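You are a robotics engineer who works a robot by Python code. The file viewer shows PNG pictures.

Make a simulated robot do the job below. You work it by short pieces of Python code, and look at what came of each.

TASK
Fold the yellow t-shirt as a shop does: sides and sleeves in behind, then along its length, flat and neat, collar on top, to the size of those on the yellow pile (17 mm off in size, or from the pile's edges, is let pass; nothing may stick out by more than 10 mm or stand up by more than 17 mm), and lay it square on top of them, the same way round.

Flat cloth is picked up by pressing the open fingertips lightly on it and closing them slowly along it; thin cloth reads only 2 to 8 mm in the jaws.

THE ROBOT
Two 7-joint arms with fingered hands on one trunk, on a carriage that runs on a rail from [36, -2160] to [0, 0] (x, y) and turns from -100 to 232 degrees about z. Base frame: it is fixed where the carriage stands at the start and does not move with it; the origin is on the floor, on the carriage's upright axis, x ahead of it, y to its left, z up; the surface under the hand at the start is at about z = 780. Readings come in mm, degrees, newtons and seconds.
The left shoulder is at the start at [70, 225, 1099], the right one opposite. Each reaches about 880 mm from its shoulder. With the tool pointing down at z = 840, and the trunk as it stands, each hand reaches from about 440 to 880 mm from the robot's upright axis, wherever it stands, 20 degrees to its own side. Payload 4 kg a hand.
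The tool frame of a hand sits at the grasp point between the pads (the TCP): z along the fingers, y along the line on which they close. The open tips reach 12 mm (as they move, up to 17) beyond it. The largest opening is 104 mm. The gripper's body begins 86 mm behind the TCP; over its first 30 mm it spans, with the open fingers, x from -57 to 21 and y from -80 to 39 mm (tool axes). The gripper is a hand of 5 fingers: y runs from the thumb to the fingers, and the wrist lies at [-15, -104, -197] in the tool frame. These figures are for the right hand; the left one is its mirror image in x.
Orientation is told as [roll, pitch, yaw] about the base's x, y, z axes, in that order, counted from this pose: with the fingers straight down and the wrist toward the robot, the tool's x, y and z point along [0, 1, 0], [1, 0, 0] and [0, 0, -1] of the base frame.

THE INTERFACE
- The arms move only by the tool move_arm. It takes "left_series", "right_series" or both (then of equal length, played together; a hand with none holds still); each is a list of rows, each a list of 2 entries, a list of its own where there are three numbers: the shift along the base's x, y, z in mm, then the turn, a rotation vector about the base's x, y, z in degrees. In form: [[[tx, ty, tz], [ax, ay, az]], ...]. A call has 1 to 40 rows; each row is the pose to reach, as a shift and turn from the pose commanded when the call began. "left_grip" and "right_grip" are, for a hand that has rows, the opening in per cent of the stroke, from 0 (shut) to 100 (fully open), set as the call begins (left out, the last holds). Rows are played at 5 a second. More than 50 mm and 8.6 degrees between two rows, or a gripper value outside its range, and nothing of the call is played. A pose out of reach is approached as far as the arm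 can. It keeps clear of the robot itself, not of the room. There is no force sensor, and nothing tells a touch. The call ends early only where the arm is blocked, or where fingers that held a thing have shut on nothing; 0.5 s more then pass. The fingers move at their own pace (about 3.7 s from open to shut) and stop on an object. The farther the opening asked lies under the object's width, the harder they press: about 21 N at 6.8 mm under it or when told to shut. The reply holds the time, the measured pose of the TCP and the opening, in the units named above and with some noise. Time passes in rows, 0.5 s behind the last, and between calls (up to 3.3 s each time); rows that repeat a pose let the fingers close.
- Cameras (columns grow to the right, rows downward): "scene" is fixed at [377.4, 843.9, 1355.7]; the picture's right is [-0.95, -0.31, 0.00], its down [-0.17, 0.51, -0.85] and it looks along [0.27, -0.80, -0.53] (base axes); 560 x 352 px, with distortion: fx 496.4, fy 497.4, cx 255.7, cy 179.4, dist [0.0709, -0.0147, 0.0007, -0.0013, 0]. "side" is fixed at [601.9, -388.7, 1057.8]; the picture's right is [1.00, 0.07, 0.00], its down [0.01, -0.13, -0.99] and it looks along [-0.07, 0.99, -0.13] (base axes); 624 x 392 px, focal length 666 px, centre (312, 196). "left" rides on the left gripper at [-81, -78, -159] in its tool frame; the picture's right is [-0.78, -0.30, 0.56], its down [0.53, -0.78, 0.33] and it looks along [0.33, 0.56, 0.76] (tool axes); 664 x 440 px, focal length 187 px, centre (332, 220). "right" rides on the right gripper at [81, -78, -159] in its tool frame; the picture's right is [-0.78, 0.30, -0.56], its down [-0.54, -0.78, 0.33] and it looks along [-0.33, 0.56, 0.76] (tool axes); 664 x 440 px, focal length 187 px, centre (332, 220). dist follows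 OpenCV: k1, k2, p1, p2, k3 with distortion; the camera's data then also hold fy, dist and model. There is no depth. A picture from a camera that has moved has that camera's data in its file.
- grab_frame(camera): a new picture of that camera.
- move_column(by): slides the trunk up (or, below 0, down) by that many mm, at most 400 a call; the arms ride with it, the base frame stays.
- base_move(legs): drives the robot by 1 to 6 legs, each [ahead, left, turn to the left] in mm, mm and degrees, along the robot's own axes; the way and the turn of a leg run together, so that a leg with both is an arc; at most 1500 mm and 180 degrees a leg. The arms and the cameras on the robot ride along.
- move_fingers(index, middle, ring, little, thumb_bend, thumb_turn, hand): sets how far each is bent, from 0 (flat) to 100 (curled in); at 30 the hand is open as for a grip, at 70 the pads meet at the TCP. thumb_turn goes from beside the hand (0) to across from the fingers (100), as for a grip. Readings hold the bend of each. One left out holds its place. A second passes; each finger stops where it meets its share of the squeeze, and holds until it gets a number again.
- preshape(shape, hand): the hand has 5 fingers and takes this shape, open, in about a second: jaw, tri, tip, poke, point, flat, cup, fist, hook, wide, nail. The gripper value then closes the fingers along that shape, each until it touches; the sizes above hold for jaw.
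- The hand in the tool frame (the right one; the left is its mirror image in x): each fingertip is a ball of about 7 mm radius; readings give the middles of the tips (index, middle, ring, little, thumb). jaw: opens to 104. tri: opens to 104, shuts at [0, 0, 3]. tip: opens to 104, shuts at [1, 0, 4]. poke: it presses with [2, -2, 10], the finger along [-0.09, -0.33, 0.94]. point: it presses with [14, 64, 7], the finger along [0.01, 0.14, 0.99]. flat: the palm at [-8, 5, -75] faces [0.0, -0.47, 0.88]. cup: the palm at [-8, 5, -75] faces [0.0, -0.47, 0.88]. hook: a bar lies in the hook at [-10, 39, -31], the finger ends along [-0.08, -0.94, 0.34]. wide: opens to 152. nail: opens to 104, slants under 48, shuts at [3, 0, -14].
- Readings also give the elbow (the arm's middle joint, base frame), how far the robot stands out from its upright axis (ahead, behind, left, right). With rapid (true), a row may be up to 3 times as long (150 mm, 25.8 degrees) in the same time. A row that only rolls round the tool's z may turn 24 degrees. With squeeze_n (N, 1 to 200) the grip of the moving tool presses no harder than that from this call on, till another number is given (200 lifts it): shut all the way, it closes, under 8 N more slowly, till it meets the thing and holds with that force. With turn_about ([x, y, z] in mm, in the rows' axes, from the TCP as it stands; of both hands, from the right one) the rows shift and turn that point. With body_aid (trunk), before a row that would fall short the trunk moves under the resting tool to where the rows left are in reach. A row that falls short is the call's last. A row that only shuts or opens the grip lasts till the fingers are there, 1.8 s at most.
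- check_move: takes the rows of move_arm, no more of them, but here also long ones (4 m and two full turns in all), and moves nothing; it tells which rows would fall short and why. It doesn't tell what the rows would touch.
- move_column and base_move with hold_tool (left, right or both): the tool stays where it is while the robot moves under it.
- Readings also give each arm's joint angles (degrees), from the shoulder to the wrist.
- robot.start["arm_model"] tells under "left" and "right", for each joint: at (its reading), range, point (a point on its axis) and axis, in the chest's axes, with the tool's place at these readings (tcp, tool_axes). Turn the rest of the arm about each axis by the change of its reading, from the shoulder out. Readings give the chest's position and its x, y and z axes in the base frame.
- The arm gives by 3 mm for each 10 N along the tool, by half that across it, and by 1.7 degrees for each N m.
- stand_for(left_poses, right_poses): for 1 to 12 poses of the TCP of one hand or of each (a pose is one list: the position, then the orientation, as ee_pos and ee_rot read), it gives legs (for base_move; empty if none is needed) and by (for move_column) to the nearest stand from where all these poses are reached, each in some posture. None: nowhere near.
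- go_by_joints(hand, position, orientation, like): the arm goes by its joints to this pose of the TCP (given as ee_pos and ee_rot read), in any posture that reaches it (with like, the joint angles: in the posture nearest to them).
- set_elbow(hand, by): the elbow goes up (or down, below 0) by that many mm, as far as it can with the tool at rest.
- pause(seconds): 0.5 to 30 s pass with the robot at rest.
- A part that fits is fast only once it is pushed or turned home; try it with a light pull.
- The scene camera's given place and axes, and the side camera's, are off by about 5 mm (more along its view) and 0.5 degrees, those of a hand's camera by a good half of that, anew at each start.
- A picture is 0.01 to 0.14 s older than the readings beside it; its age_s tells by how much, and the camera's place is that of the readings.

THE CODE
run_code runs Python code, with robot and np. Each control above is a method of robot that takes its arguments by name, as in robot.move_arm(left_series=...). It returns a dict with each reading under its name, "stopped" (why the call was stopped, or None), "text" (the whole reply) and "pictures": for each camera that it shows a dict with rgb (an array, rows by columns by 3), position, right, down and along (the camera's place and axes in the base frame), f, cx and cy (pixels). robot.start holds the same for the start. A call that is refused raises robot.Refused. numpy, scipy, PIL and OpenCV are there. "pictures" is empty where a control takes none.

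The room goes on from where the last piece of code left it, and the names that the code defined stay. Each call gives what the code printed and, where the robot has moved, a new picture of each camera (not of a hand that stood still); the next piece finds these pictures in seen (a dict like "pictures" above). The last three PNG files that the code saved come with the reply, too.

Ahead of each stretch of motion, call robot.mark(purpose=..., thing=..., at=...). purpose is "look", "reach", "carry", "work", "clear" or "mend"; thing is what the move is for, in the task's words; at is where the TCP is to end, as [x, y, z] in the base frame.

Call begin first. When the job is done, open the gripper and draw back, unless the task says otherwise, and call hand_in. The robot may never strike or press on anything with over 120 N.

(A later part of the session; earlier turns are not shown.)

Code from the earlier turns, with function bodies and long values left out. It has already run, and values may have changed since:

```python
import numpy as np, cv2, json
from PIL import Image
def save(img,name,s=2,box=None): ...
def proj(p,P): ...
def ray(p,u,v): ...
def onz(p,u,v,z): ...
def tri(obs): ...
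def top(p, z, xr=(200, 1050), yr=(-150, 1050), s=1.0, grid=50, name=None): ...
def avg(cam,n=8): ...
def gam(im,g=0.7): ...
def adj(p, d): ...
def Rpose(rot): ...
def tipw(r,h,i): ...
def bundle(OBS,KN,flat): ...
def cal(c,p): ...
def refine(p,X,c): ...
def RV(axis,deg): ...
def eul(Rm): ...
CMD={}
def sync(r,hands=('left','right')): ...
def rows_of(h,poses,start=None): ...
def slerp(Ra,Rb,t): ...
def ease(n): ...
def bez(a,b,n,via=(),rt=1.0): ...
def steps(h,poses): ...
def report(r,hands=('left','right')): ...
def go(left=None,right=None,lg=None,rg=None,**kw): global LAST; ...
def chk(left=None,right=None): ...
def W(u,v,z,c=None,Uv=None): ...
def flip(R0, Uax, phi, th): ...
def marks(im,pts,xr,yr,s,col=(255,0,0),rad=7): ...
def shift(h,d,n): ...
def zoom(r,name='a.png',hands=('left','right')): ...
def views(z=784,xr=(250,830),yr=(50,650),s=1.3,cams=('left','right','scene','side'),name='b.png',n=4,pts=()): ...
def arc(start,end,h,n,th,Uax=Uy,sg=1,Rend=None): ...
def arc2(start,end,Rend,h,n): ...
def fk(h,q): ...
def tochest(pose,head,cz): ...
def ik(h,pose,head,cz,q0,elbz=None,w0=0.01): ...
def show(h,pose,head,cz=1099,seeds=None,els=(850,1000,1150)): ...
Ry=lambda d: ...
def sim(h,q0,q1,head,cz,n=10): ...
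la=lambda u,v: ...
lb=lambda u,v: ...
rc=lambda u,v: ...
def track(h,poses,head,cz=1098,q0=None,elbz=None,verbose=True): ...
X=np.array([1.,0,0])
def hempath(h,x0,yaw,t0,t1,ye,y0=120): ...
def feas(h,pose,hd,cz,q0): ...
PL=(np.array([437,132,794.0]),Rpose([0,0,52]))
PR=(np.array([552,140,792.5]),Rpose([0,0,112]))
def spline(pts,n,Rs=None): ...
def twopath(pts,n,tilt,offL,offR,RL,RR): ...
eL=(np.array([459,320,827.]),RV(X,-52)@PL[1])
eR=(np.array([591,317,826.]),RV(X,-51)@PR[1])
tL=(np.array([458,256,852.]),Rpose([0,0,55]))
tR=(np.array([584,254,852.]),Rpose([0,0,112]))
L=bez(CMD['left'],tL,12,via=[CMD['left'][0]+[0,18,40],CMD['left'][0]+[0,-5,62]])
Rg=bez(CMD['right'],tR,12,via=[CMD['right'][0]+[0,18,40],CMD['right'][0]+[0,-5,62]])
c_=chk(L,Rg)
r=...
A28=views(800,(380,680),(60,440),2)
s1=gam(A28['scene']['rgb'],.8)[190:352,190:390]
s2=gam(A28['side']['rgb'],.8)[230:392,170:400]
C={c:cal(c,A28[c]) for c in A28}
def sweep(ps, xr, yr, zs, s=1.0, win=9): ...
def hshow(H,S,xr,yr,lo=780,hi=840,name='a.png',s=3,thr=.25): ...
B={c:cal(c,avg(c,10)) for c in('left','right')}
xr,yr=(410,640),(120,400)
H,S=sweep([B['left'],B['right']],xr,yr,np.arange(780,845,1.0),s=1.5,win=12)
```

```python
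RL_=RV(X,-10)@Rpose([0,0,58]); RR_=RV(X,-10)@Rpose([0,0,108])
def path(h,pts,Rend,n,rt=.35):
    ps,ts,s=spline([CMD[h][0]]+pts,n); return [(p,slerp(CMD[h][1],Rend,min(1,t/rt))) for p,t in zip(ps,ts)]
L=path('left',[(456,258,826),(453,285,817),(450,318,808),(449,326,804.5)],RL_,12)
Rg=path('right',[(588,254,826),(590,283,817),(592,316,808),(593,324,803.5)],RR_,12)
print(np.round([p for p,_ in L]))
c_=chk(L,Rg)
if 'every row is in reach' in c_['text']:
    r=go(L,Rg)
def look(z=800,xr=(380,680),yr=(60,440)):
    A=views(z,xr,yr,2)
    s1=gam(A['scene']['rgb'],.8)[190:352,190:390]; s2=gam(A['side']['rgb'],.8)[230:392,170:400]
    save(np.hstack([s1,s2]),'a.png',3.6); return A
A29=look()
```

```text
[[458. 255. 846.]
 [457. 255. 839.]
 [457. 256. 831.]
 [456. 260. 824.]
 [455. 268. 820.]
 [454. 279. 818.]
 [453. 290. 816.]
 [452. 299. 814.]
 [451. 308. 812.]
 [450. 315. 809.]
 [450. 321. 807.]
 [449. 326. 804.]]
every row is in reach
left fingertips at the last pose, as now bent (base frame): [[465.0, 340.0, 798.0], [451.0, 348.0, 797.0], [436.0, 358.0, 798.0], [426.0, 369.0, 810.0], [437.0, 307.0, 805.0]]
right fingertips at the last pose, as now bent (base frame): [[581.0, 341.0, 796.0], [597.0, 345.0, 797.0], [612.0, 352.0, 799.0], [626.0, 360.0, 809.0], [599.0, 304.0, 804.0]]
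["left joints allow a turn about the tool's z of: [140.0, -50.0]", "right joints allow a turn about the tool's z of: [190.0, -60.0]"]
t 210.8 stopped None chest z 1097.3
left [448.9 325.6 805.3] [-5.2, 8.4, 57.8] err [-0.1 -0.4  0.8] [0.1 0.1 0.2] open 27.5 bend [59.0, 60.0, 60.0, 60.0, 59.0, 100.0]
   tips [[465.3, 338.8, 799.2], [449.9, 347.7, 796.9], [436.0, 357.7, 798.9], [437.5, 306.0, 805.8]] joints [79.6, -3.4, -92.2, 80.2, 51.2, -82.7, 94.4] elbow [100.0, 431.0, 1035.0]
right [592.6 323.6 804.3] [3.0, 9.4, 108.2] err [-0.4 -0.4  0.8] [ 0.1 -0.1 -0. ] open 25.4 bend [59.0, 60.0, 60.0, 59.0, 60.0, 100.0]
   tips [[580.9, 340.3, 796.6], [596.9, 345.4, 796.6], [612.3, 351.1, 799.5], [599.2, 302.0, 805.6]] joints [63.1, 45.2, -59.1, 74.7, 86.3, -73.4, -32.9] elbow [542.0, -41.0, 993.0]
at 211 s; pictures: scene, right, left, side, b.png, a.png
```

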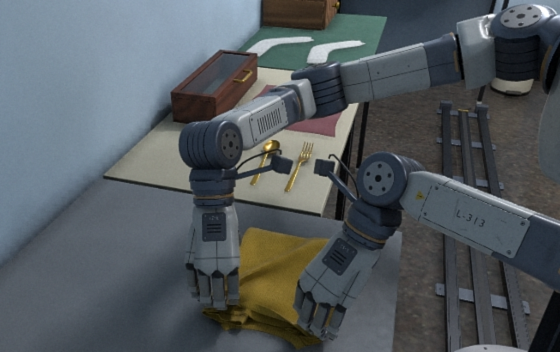

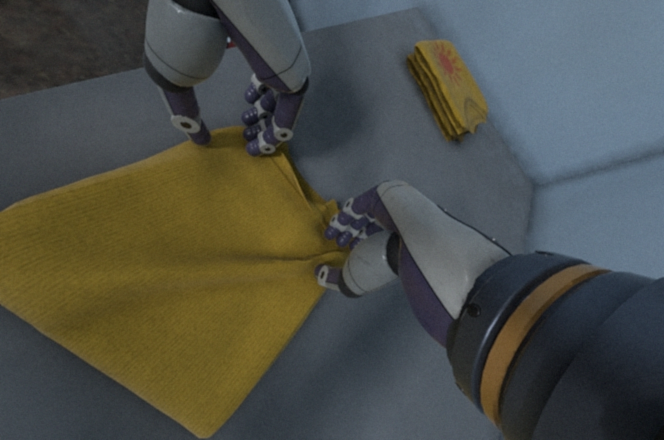

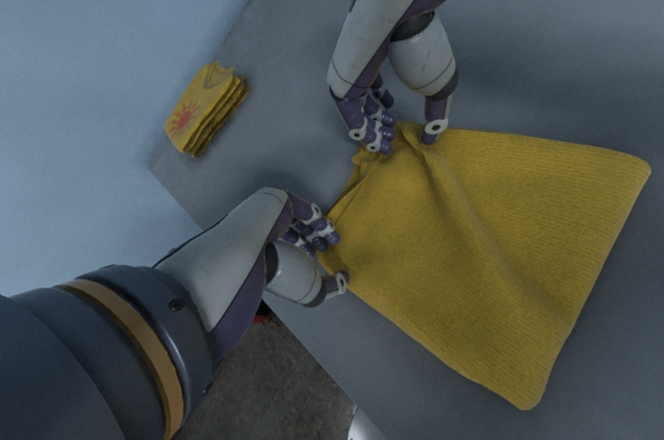

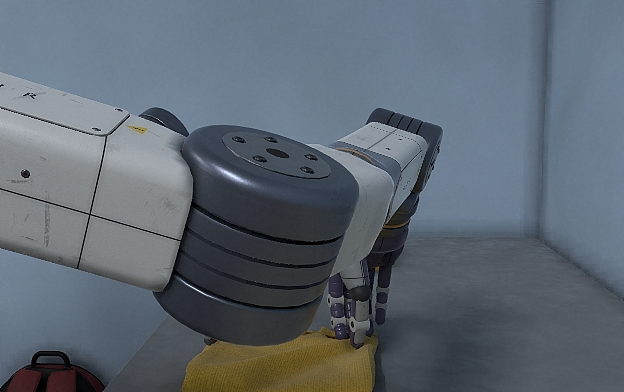

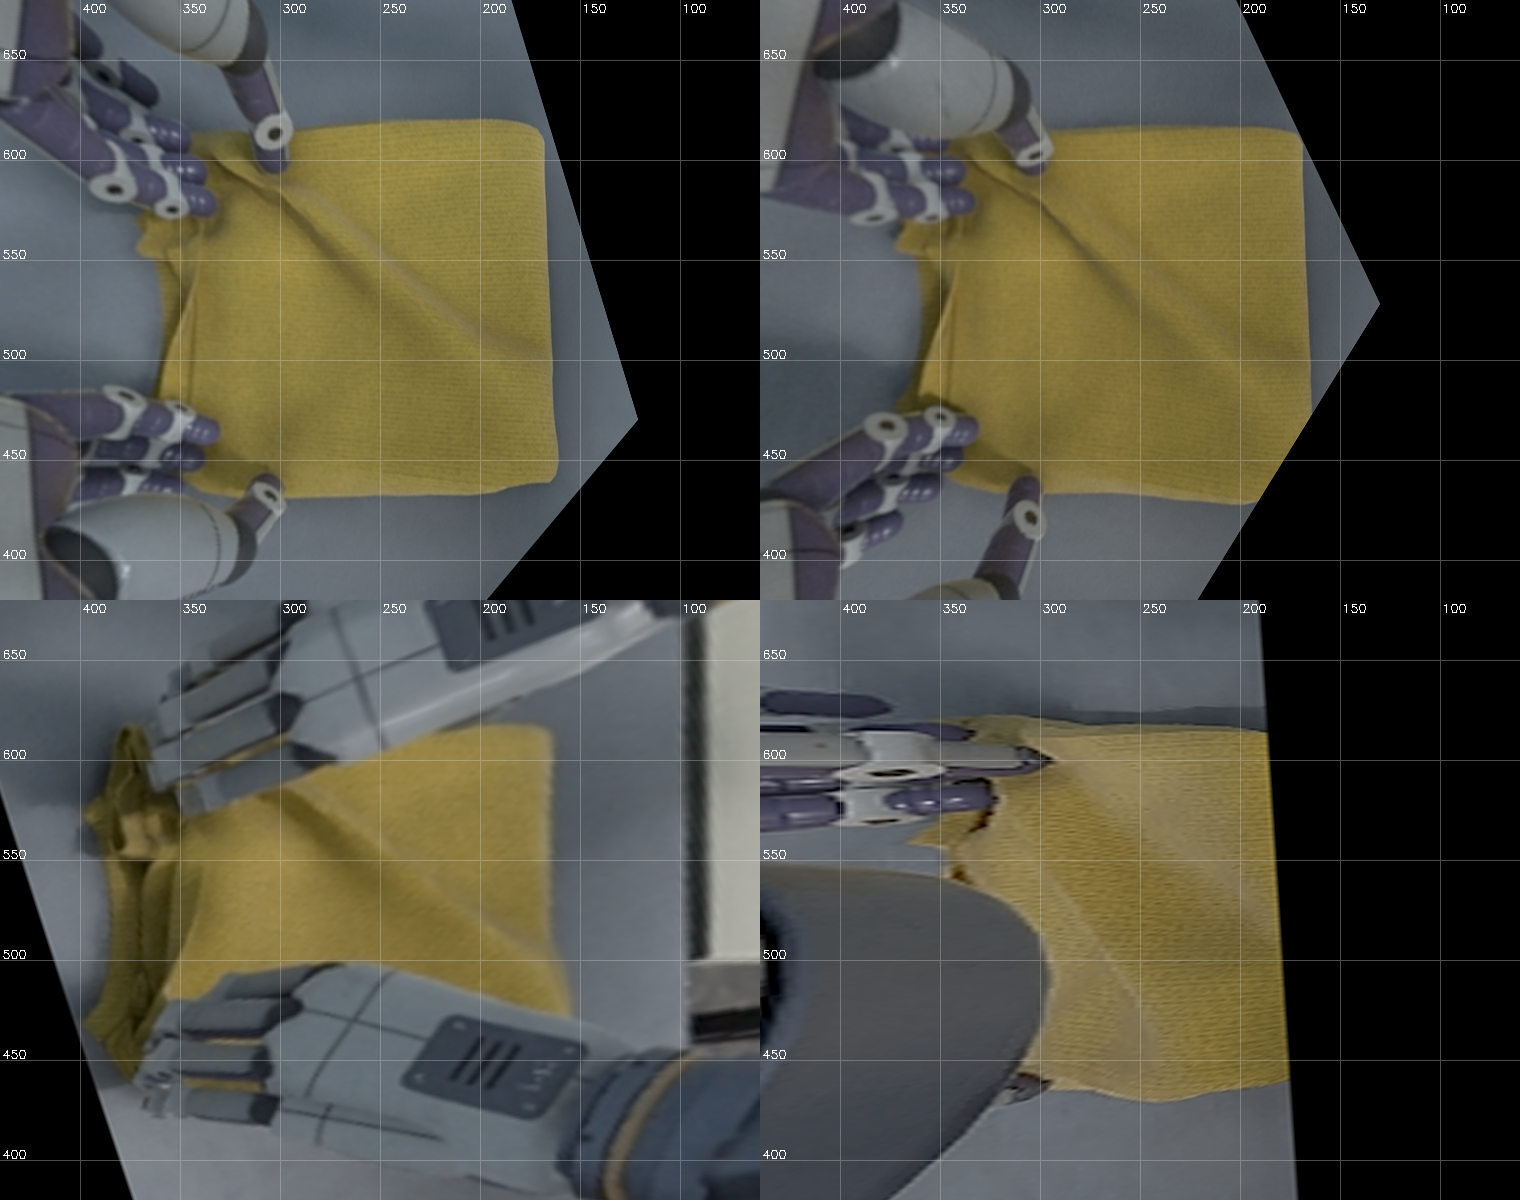

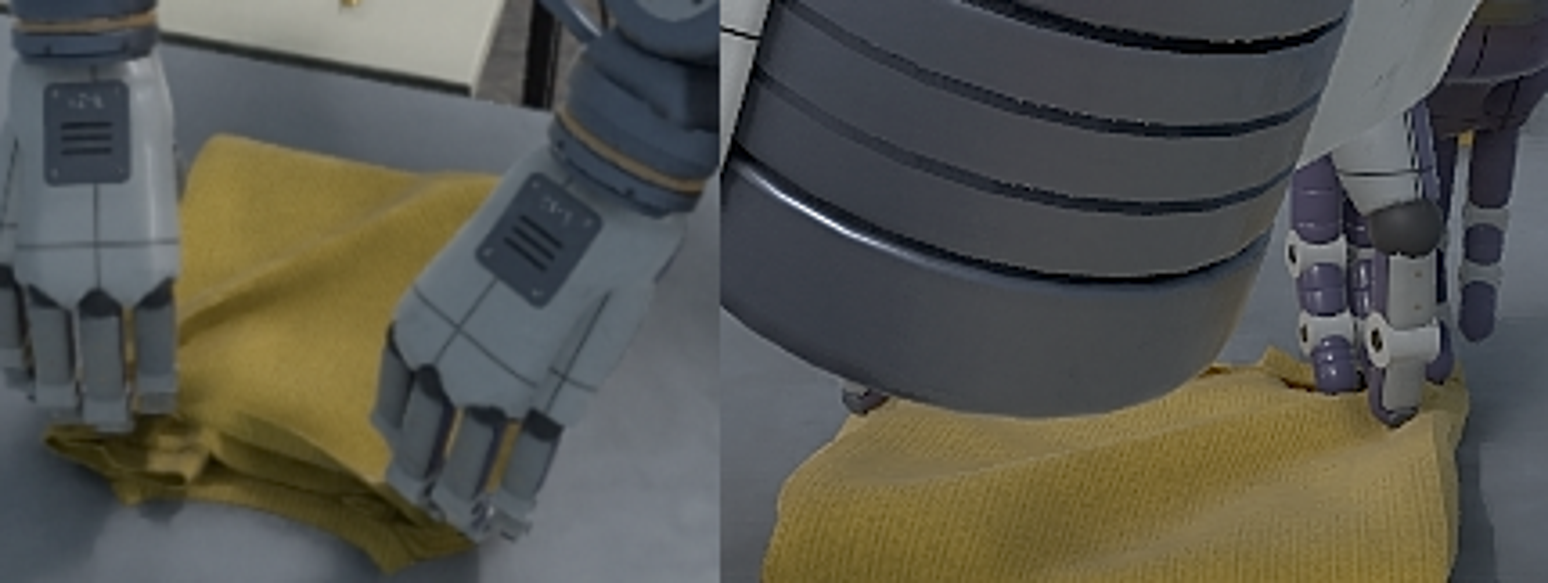

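```python
robot.mark(purpose='work',thing='folded yellow t-shirt (press it flat)',at=[531,195,735])
tL=(np.array([525,200,868.]),Rpose([0,-30,0])); tR=(np.array([705,265,900.]),Rpose([0,0,108]))
L=bez(CMD['left'],tL,14,via=[CMD['left'][0]+[0,0,70],CMD['left'][0]+[10,-40,75]]); Rg=bez(CMD['right'],tR,14,via=[CMD['right'][0]+[0,0,70],CMD['right'][0]+[110,-10,95]])
print(steps('left',L),steps('right',Rg))
o=track('left',L+shift('left',(0,0,0),1)[:0]+[(np.array([531,195,735.]),tL[1]),(np.array([531,330,735.]),tL[1])],52.2)
c_=chk(L,Rg)
```

```text
(np.float64(18.5), np.float64(6.0)) (np.float64(17.6), np.float64(0.9))
0 [449 326 813] hd 52 [ 80  -2 -92  83  50 -82  94] err 0.0 marg 20 1 el [  96  437 1040]
1 [449 325 823] hd 52 [ 81  -1 -92  85  49 -80  93] err 0.0 marg 22 1 el [  91  443 1045]
2 [450 323 834] hd 52 [ 82   0 -93  88  47 -79  91] err 0.0 marg 23 1 el [  86  448 1050]
3 [451 319 845] hd 52 [ 83   2 -93  91  45 -77  90] err 0.0 marg 24 1 el [  81  453 1055]
4 [454 313 854] hd 52 [ 84   3 -93  94  43 -74  89] err 0.0 marg 25 1 el [  76  458 1059]
5 [457 305 861] hd 52 [ 84   3 -94  96  40 -71  87] err 0.0 marg 26 1 el [  73  460 1061]
6 [462 295 867] hd 52 [ 84   4 -95  98  36 -68  86] err 0.0 marg 26 1 el [  72  462 1062]
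7 [469 283 870] hd 52 [ 84   3 -96  99  33 -65  85] err 0.0 marg 26 1 el [  72  461 1061]
8 [477 269 872] hd 52 [ 84   3 -97  99  29 -61  84] err 0.0 marg 25 1 el [  75  459 1059]
9 [486 254 873] hd 52 [ 83   2 -98  99  25 -58  83] err 0.0 marg 24 1 el [  79  455 1056]
10 [497 239 872] hd 52 [ 83   0 -98  98  22 -55  82] err 0.0 marg 23 1 el [  85  449 1051]
11 [507 224 871] hd 52 [ 82  -1 -99  96  18 -51  81] err 0.0 marg 21 1 el [  92  443 1047]
12 [517 211 869] hd 52 [  81   -3 -100   94   16  -49   81] err 0.0 marg 20 1 el [  98  436 1043]
13 [525 200 868] hd 52 [  81   -4 -100   93   13  -46   80] err 0.0 marg 18 1 el [ 103  429 1039]
14 [531 195 735] hd 52 [  64   -7 -105   79   -6  -38   86] err 0.0 marg 16 1 el [ 95 393 945]
15 [531 330 735] hd 52 [  69    3 -104   72   -5  -21   86] err 0.0 marg 26 1 el [ 59 442 969]
every row is in reach
left fingertips at the last pose, as now bent (base frame): [[545.0, 194.0, 875.0], [544.0, 211.0, 875.0], [544.0, 228.0, 878.0], [538.0, 242.0, 891.0], [507.0, 200.0, 854.0]]
right fingertips at the last pose, as now bent (base frame): [[693.0, 282.0, 896.0], [709.0, 287.0, 896.0], [724.0, 293.0, 900.0], [738.0, 300.0, 912.0], [712.0, 244.0, 897.0]]
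at 211 s; pictures: scene, side
```

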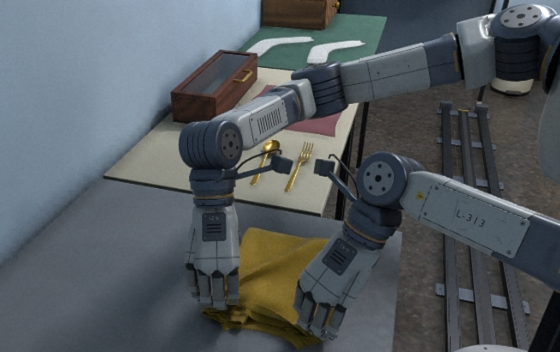

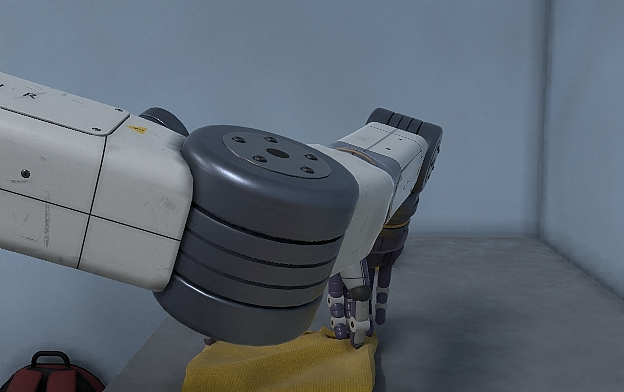

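```python
r=go(L,Rg)
r=robot.preshape(shape='flat',hand='left'); LAST=r
print(r['left_fingertips'],r['left_bend']); print([tipw(r,'left',i).round(1).tolist() for i in range(5)])
A30=look()
save(np.hstack([gam(A30['right']['rgb'],.8),gam(A30['left']['rgb'],.8)]),'c.png',1.3)
```

```text
["left joints allow a turn about the tool's z of: [70.0, -50.0]", "right joints allow a turn about the tool's z of: [200.0, -40.0]"]
t 214.2 stopped None chest z 1097.3
left [525.2 199.7 868.3] [0.0, -30.1, 0.1] err [ 0.2 -0.3  0.3] [ 0.  -0.1  0.1] open 27.4 bend [59.0, 60.0, 60.0, 60.0, 59.0, 100.0]
   tips [[544.9, 193.2, 875.4], [544.9, 211.1, 874.5], [543.7, 227.9, 878.1], [507.2, 199.2, 854.5]] joints [75.1, -3.6, -94.8, 92.7, 13.5, -47.9, 72.1] elbow [96.0, 426.0, 1008.0]
right [705.4 264.6 900. ] [0.1, 0.1, 108.0] err [ 0.4 -0.4  0. ] [-0.1  0.1 -0. ] open 25.2 bend [59.0, 59.0, 60.0, 59.0, 60.0, 100.0]
   tips [[693.6, 282.3, 895.3], [708.9, 288.0, 896.3], [725.1, 292.6, 899.9], [712.0, 243.1, 897.6]] joints [69.4, 52.4, -50.7, 61.4, 97.1, -80.6, -52.4] elbow [555.0, -74.0, 1032.0]
[[-12.0, 93.2, -20.9], [10.5, 100.4, -13.5], [33.3, 96.0, -20.9], [52.7, 68.3, -30.6], [-47.3, 52.3, -47.0]] [3.0, 5.0, 1.0, 12.0, 34.0, 16.0]
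[[595.4, 187.7, 933.2], [605.3, 210.2, 930.4], [597.7, 233.0, 934.6], [568.9, 252.3, 929.0], [546.9, 152.3, 935.4]]
at 215 s; pictures: scene, right, left, side, b.png, a.png, c.png
```

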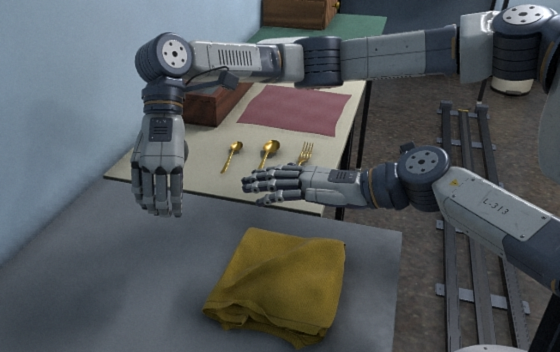

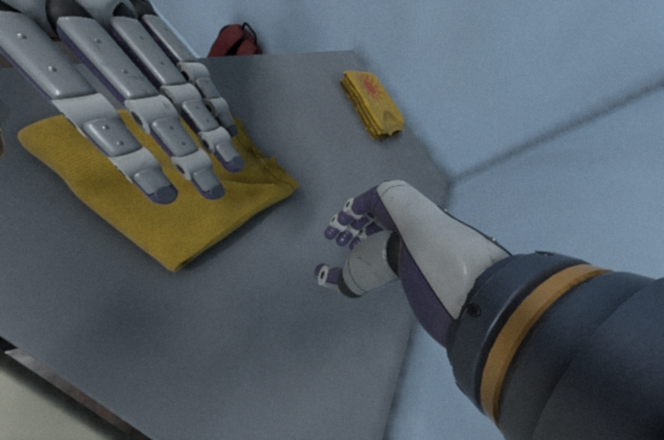

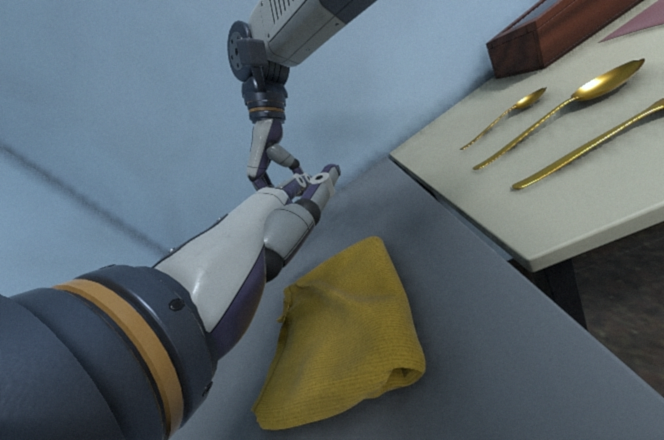

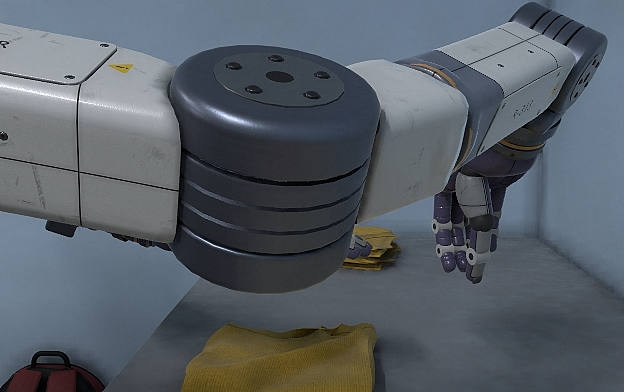

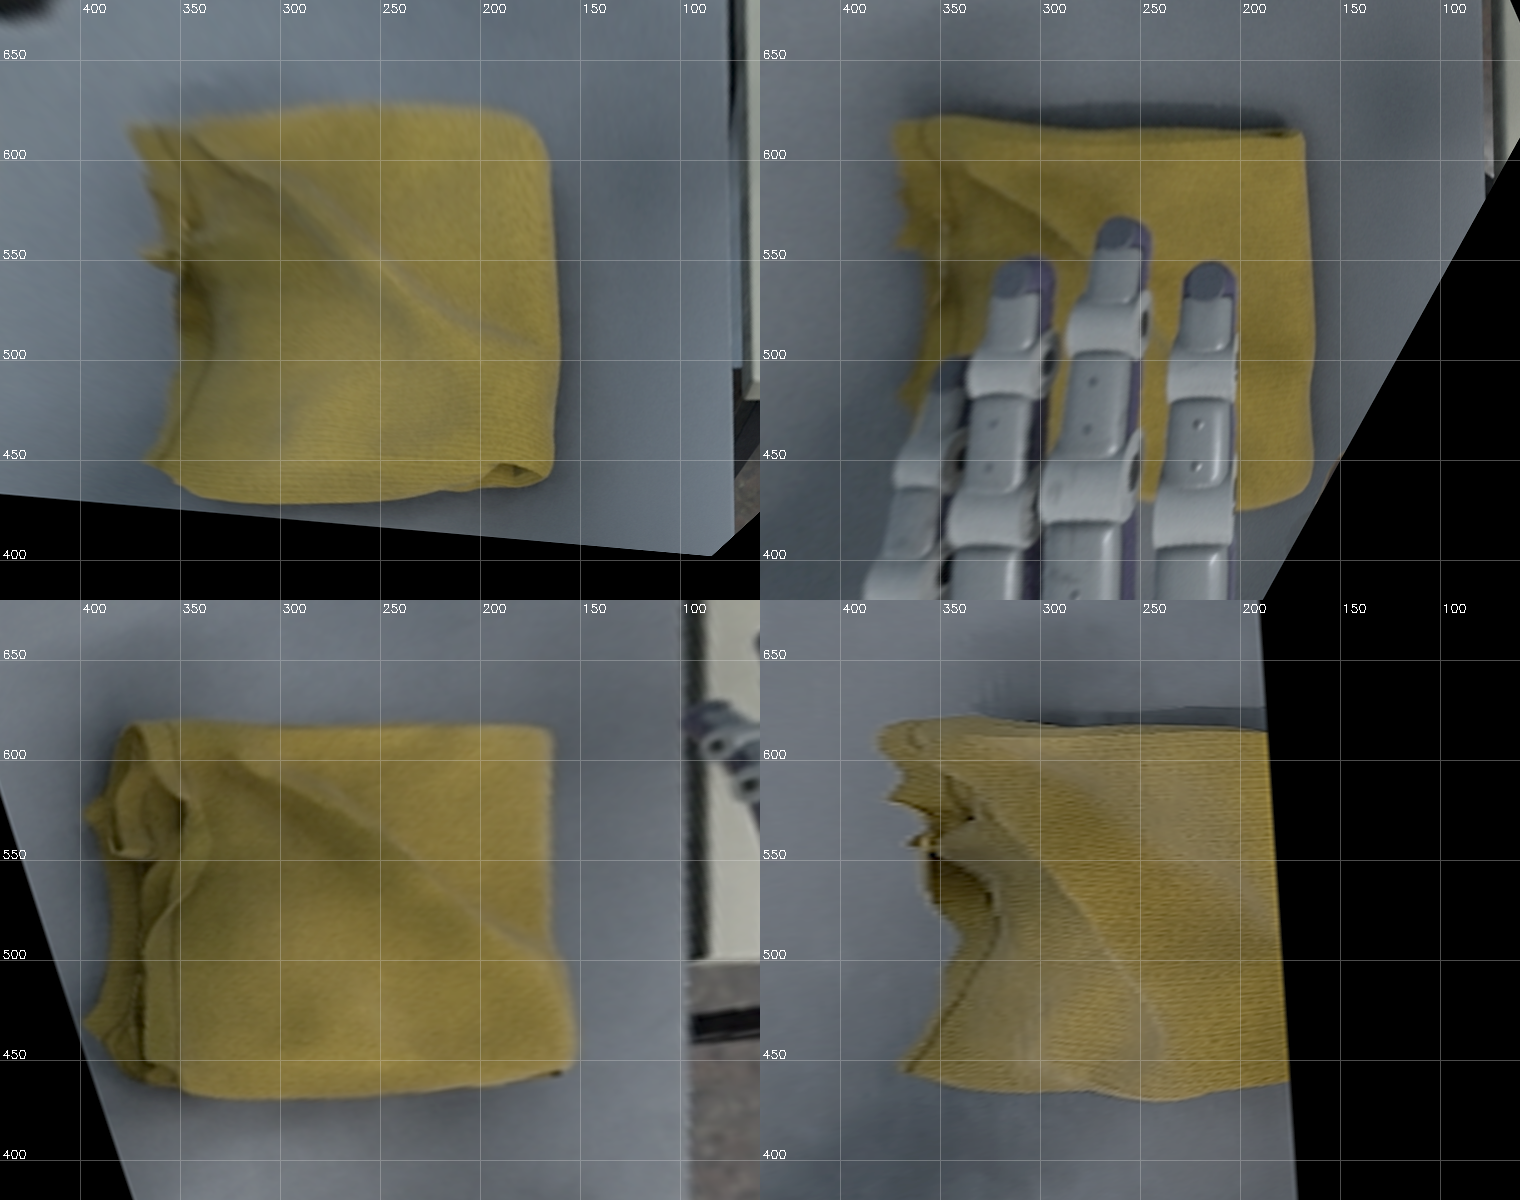

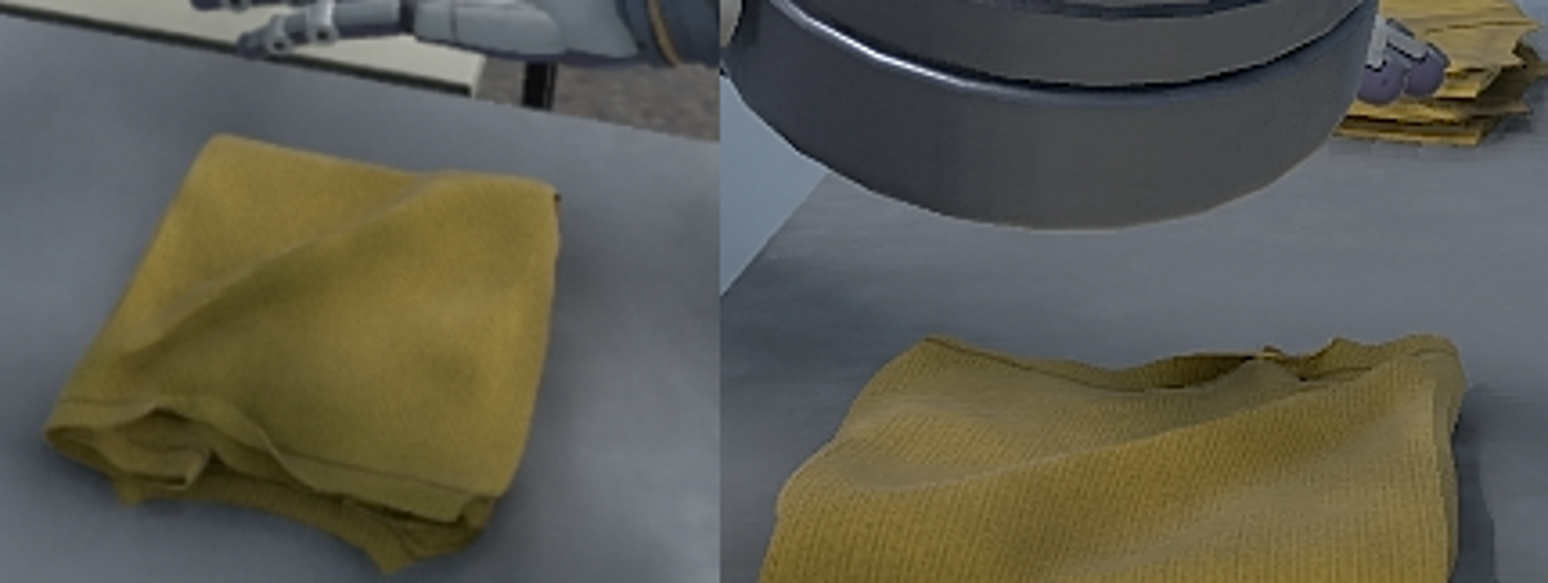

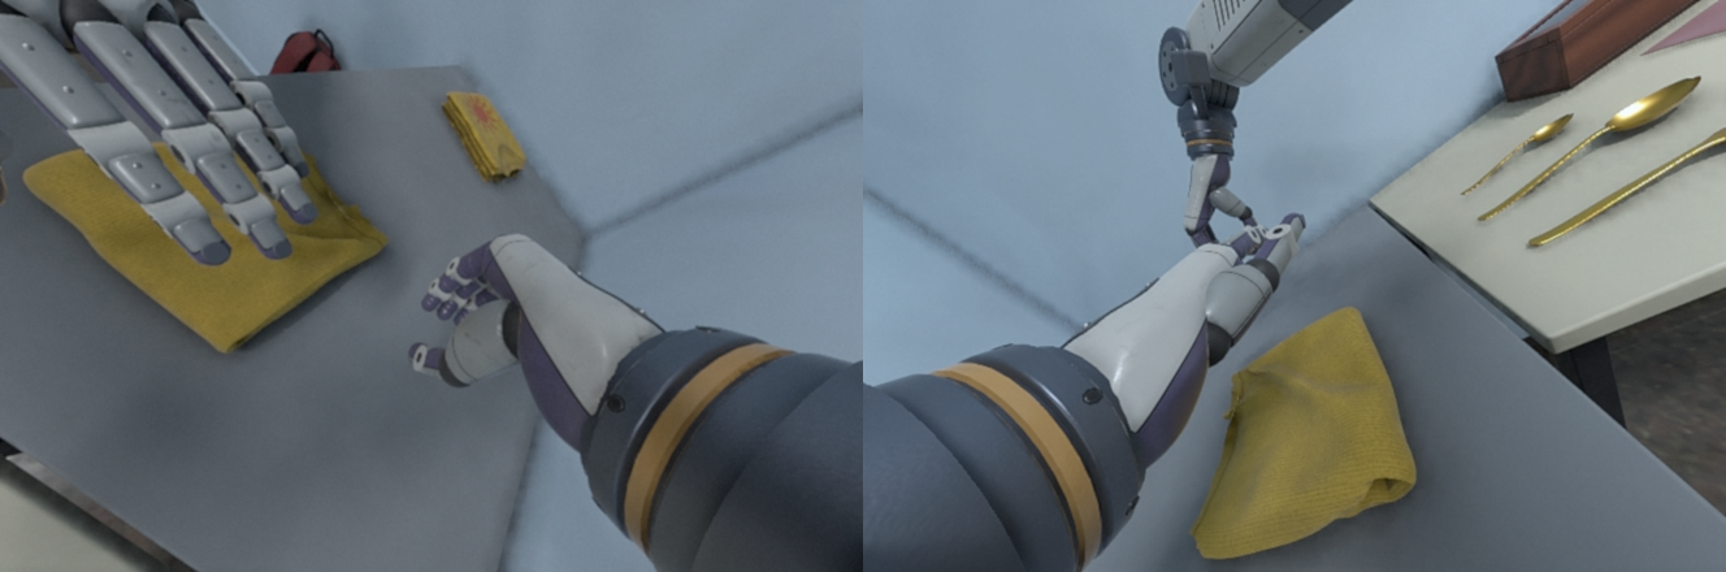

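```python
RF=Rpose([0,-32,0])
L=bez(CMD['left'],(np.array([534,190,735.]),RF),10,via=[np.array([534,190,790.]),np.array([534,190,755.])])
r=go(L)
print([tipw(r,'left',i).round(1).tolist() for i in range(5)])
A31={c:avg(c,3) for c in('scene','left','right','side')}
s1=gam(A31['scene']['rgb'],.8)[170:352,190:450]
save(s1,'a.png',4)
```

```text
["left joints allow a turn about the tool's z of: [80.0, -30.0]"]
t 217.6 stopped None chest z 1096.8
left [533.5 189.8 736. ] [0.1, -31.9, -0.1] err [-0.5 -0.2  1. ] [ 0.1  0.1 -0. ] open 96.0 bend [0.0, 0.0, 0.0, 0.0, 32.0, 0.0]
   tips [[601.6, 177.7, 808.0], [613.0, 200.1, 808.3], [603.3, 222.9, 808.5], [556.3, 148.9, 805.8]] joints [52.8, -5.7, -92.9, 78.3, -8.8, -36.7, 70.5] elbow [70.0, 372.0, 893.0]
[[601.6, 177.7, 808.0], [613.0, 200.1, 808.3], [603.3, 222.9, 808.5], [578.9, 244.7, 806.4], [556.3, 148.9, 805.8]]
at 218 s; pictures: scene, left, side, a.png
```

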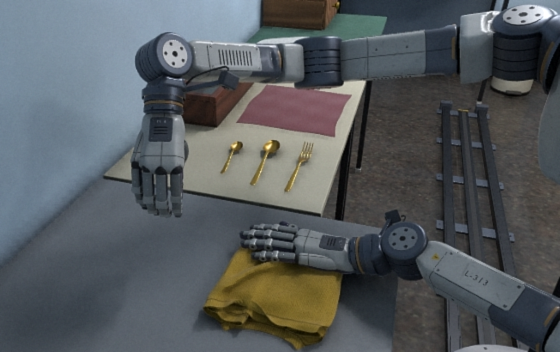

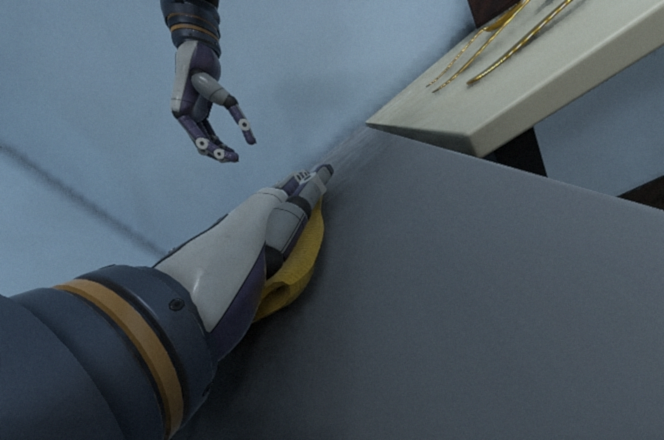

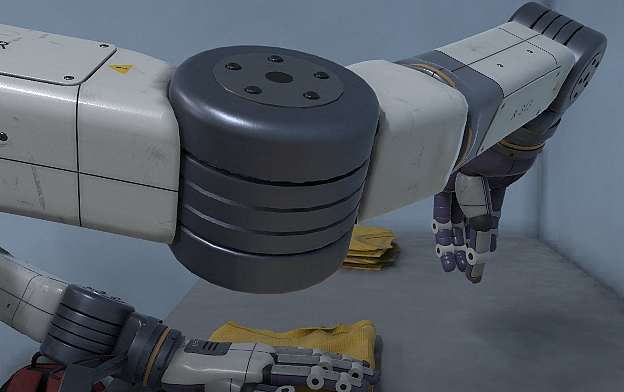

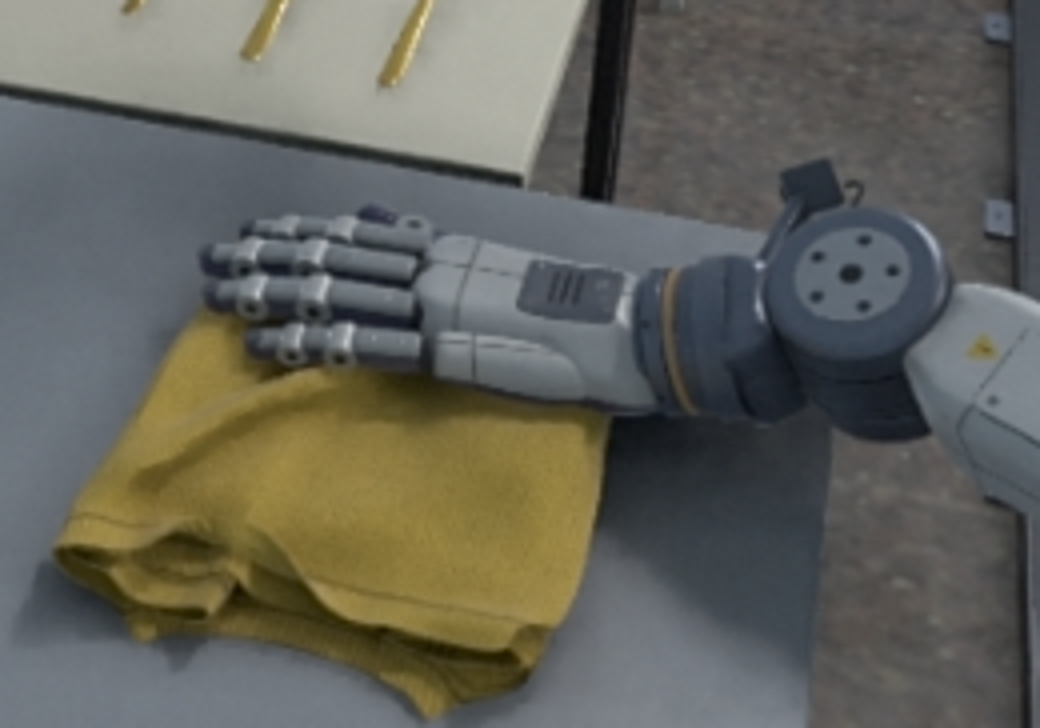

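```python
RF=Rpose([0,-28.5,0])
L=bez(CMD['left'],(np.array([531,190,729.]),RF),3); L+= [L[-1]]*2
r=go(L)
print([tipw(r,'left',i).round(1).tolist() for i in range(5)])
A31={c:avg(c,3) for c in('scene','left','right','side')}
save(gam(A31['scene']['rgb'],.8)[170:352,190:450],'a.png',4)
save(gam(A31['right']['rgb'],.8)[60:320,0:340],'b.png',3)
```

```text
["left joints allow a turn about the tool's z of: [70.0, -30.0]"]
t 219.4 stopped None chest z 1097.0
left [530.8 189.1 731.4] [0.0, -28.7, 0.0] err [-0.2 -0.9  2.4] [ 0.  -0.2  0. ] open 0.0 bend [0.0, 0.0, 0.0, 0.0, 32.0, 0.0]
   tips [[602.9, 177.2, 799.5], [614.2, 200.0, 800.0], [604.7, 221.1, 798.4], [557.5, 148.3, 799.8]] joints [54.1, -6.3, -93.3, 78.0, -2.8, -38.2, 67.1] elbow [76.0, 372.0, 899.0]
[[602.9, 177.2, 799.5], [614.2, 200.0, 800.0], [604.7, 221.1, 798.4], [580.1, 244.1, 799.1], [557.5, 148.3, 799.8]]
at 220 s; pictures: scene, left, side, a.png, b.png
```

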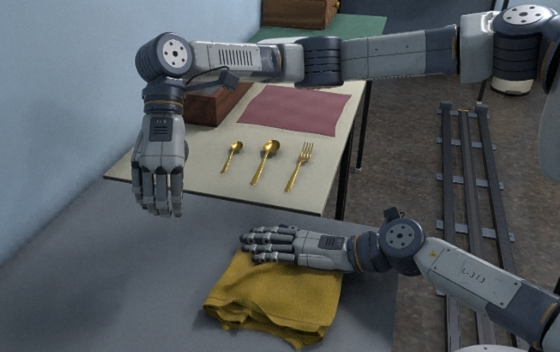

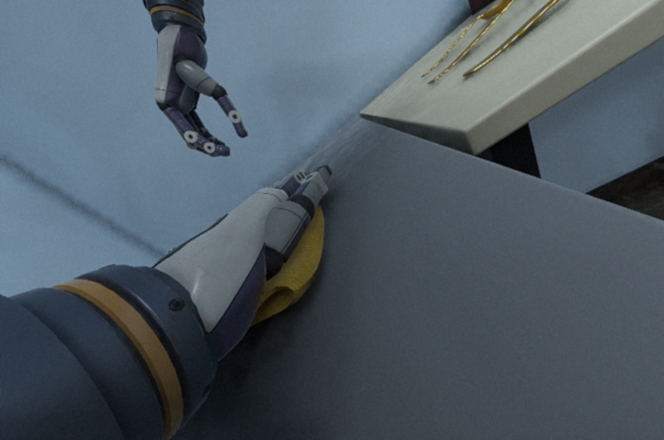

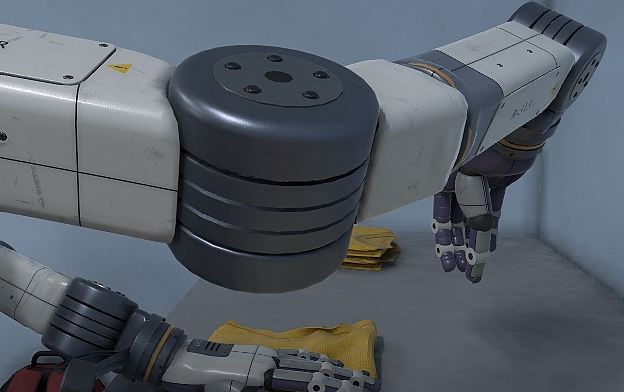

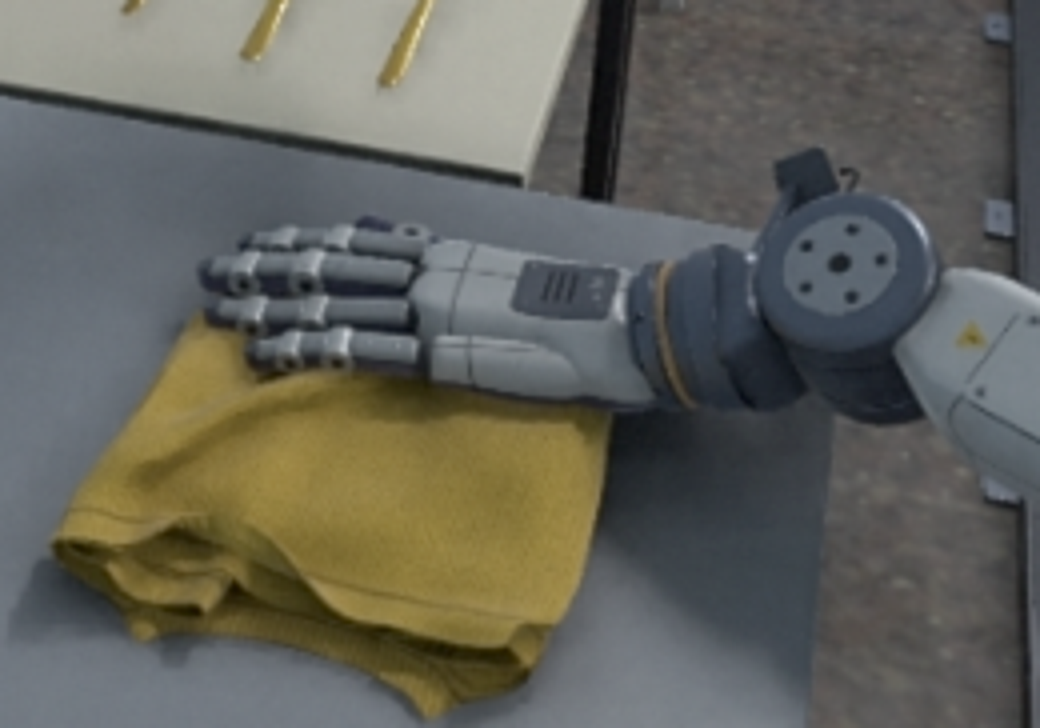

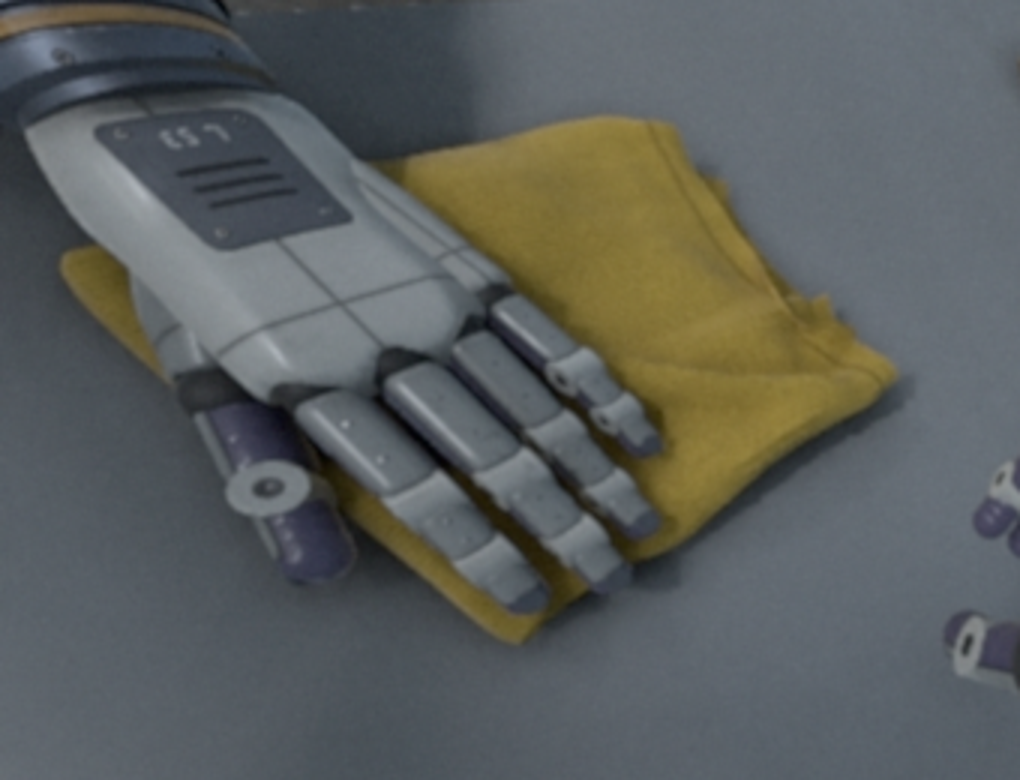

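```python
L=bez(CMD['left'],(np.array([533,275,785.]),RF),7,via=[np.array([531,190,790.])])
r=go(L)
A32={c:avg(c,4) for c in('scene','left','right','side')}
save(gam(A32['left']['rgb'],.7)[140:440,180:480],'a.png',3.4)
save(gam(A32['right']['rgb'],.8)[60:320,0:340],'b.png',3)
save(gam(A30['left']['rgb'],.7)[140:440,180:480],'c.png',3.4)
```

```text
["left joints allow a turn about the tool's z of: [80.0, -60.0]"]
t 221.5 stopped None chest z 1096.6
left [533.  274.8 785.5] [-0.1, -28.6, 0.0] err [ 0.  -0.2  0.5] [-0.1 -0.1 -0. ] open 96.0 bend [0.0, 0.0, 0.0, 0.0, 70.0, 0.0]
   tips [[605.2, 262.9, 853.5], [616.5, 285.7, 853.9], [607.6, 307.5, 853.4], [559.8, 235.0, 853.7]] joints [64.5, 1.5, -91.7, 81.4, 11.7, -33.6, 61.2] elbow [61.0, 429.0, 950.0]
at 221 s; pictures: scene, left, side, a.png, b.png, c.png
```

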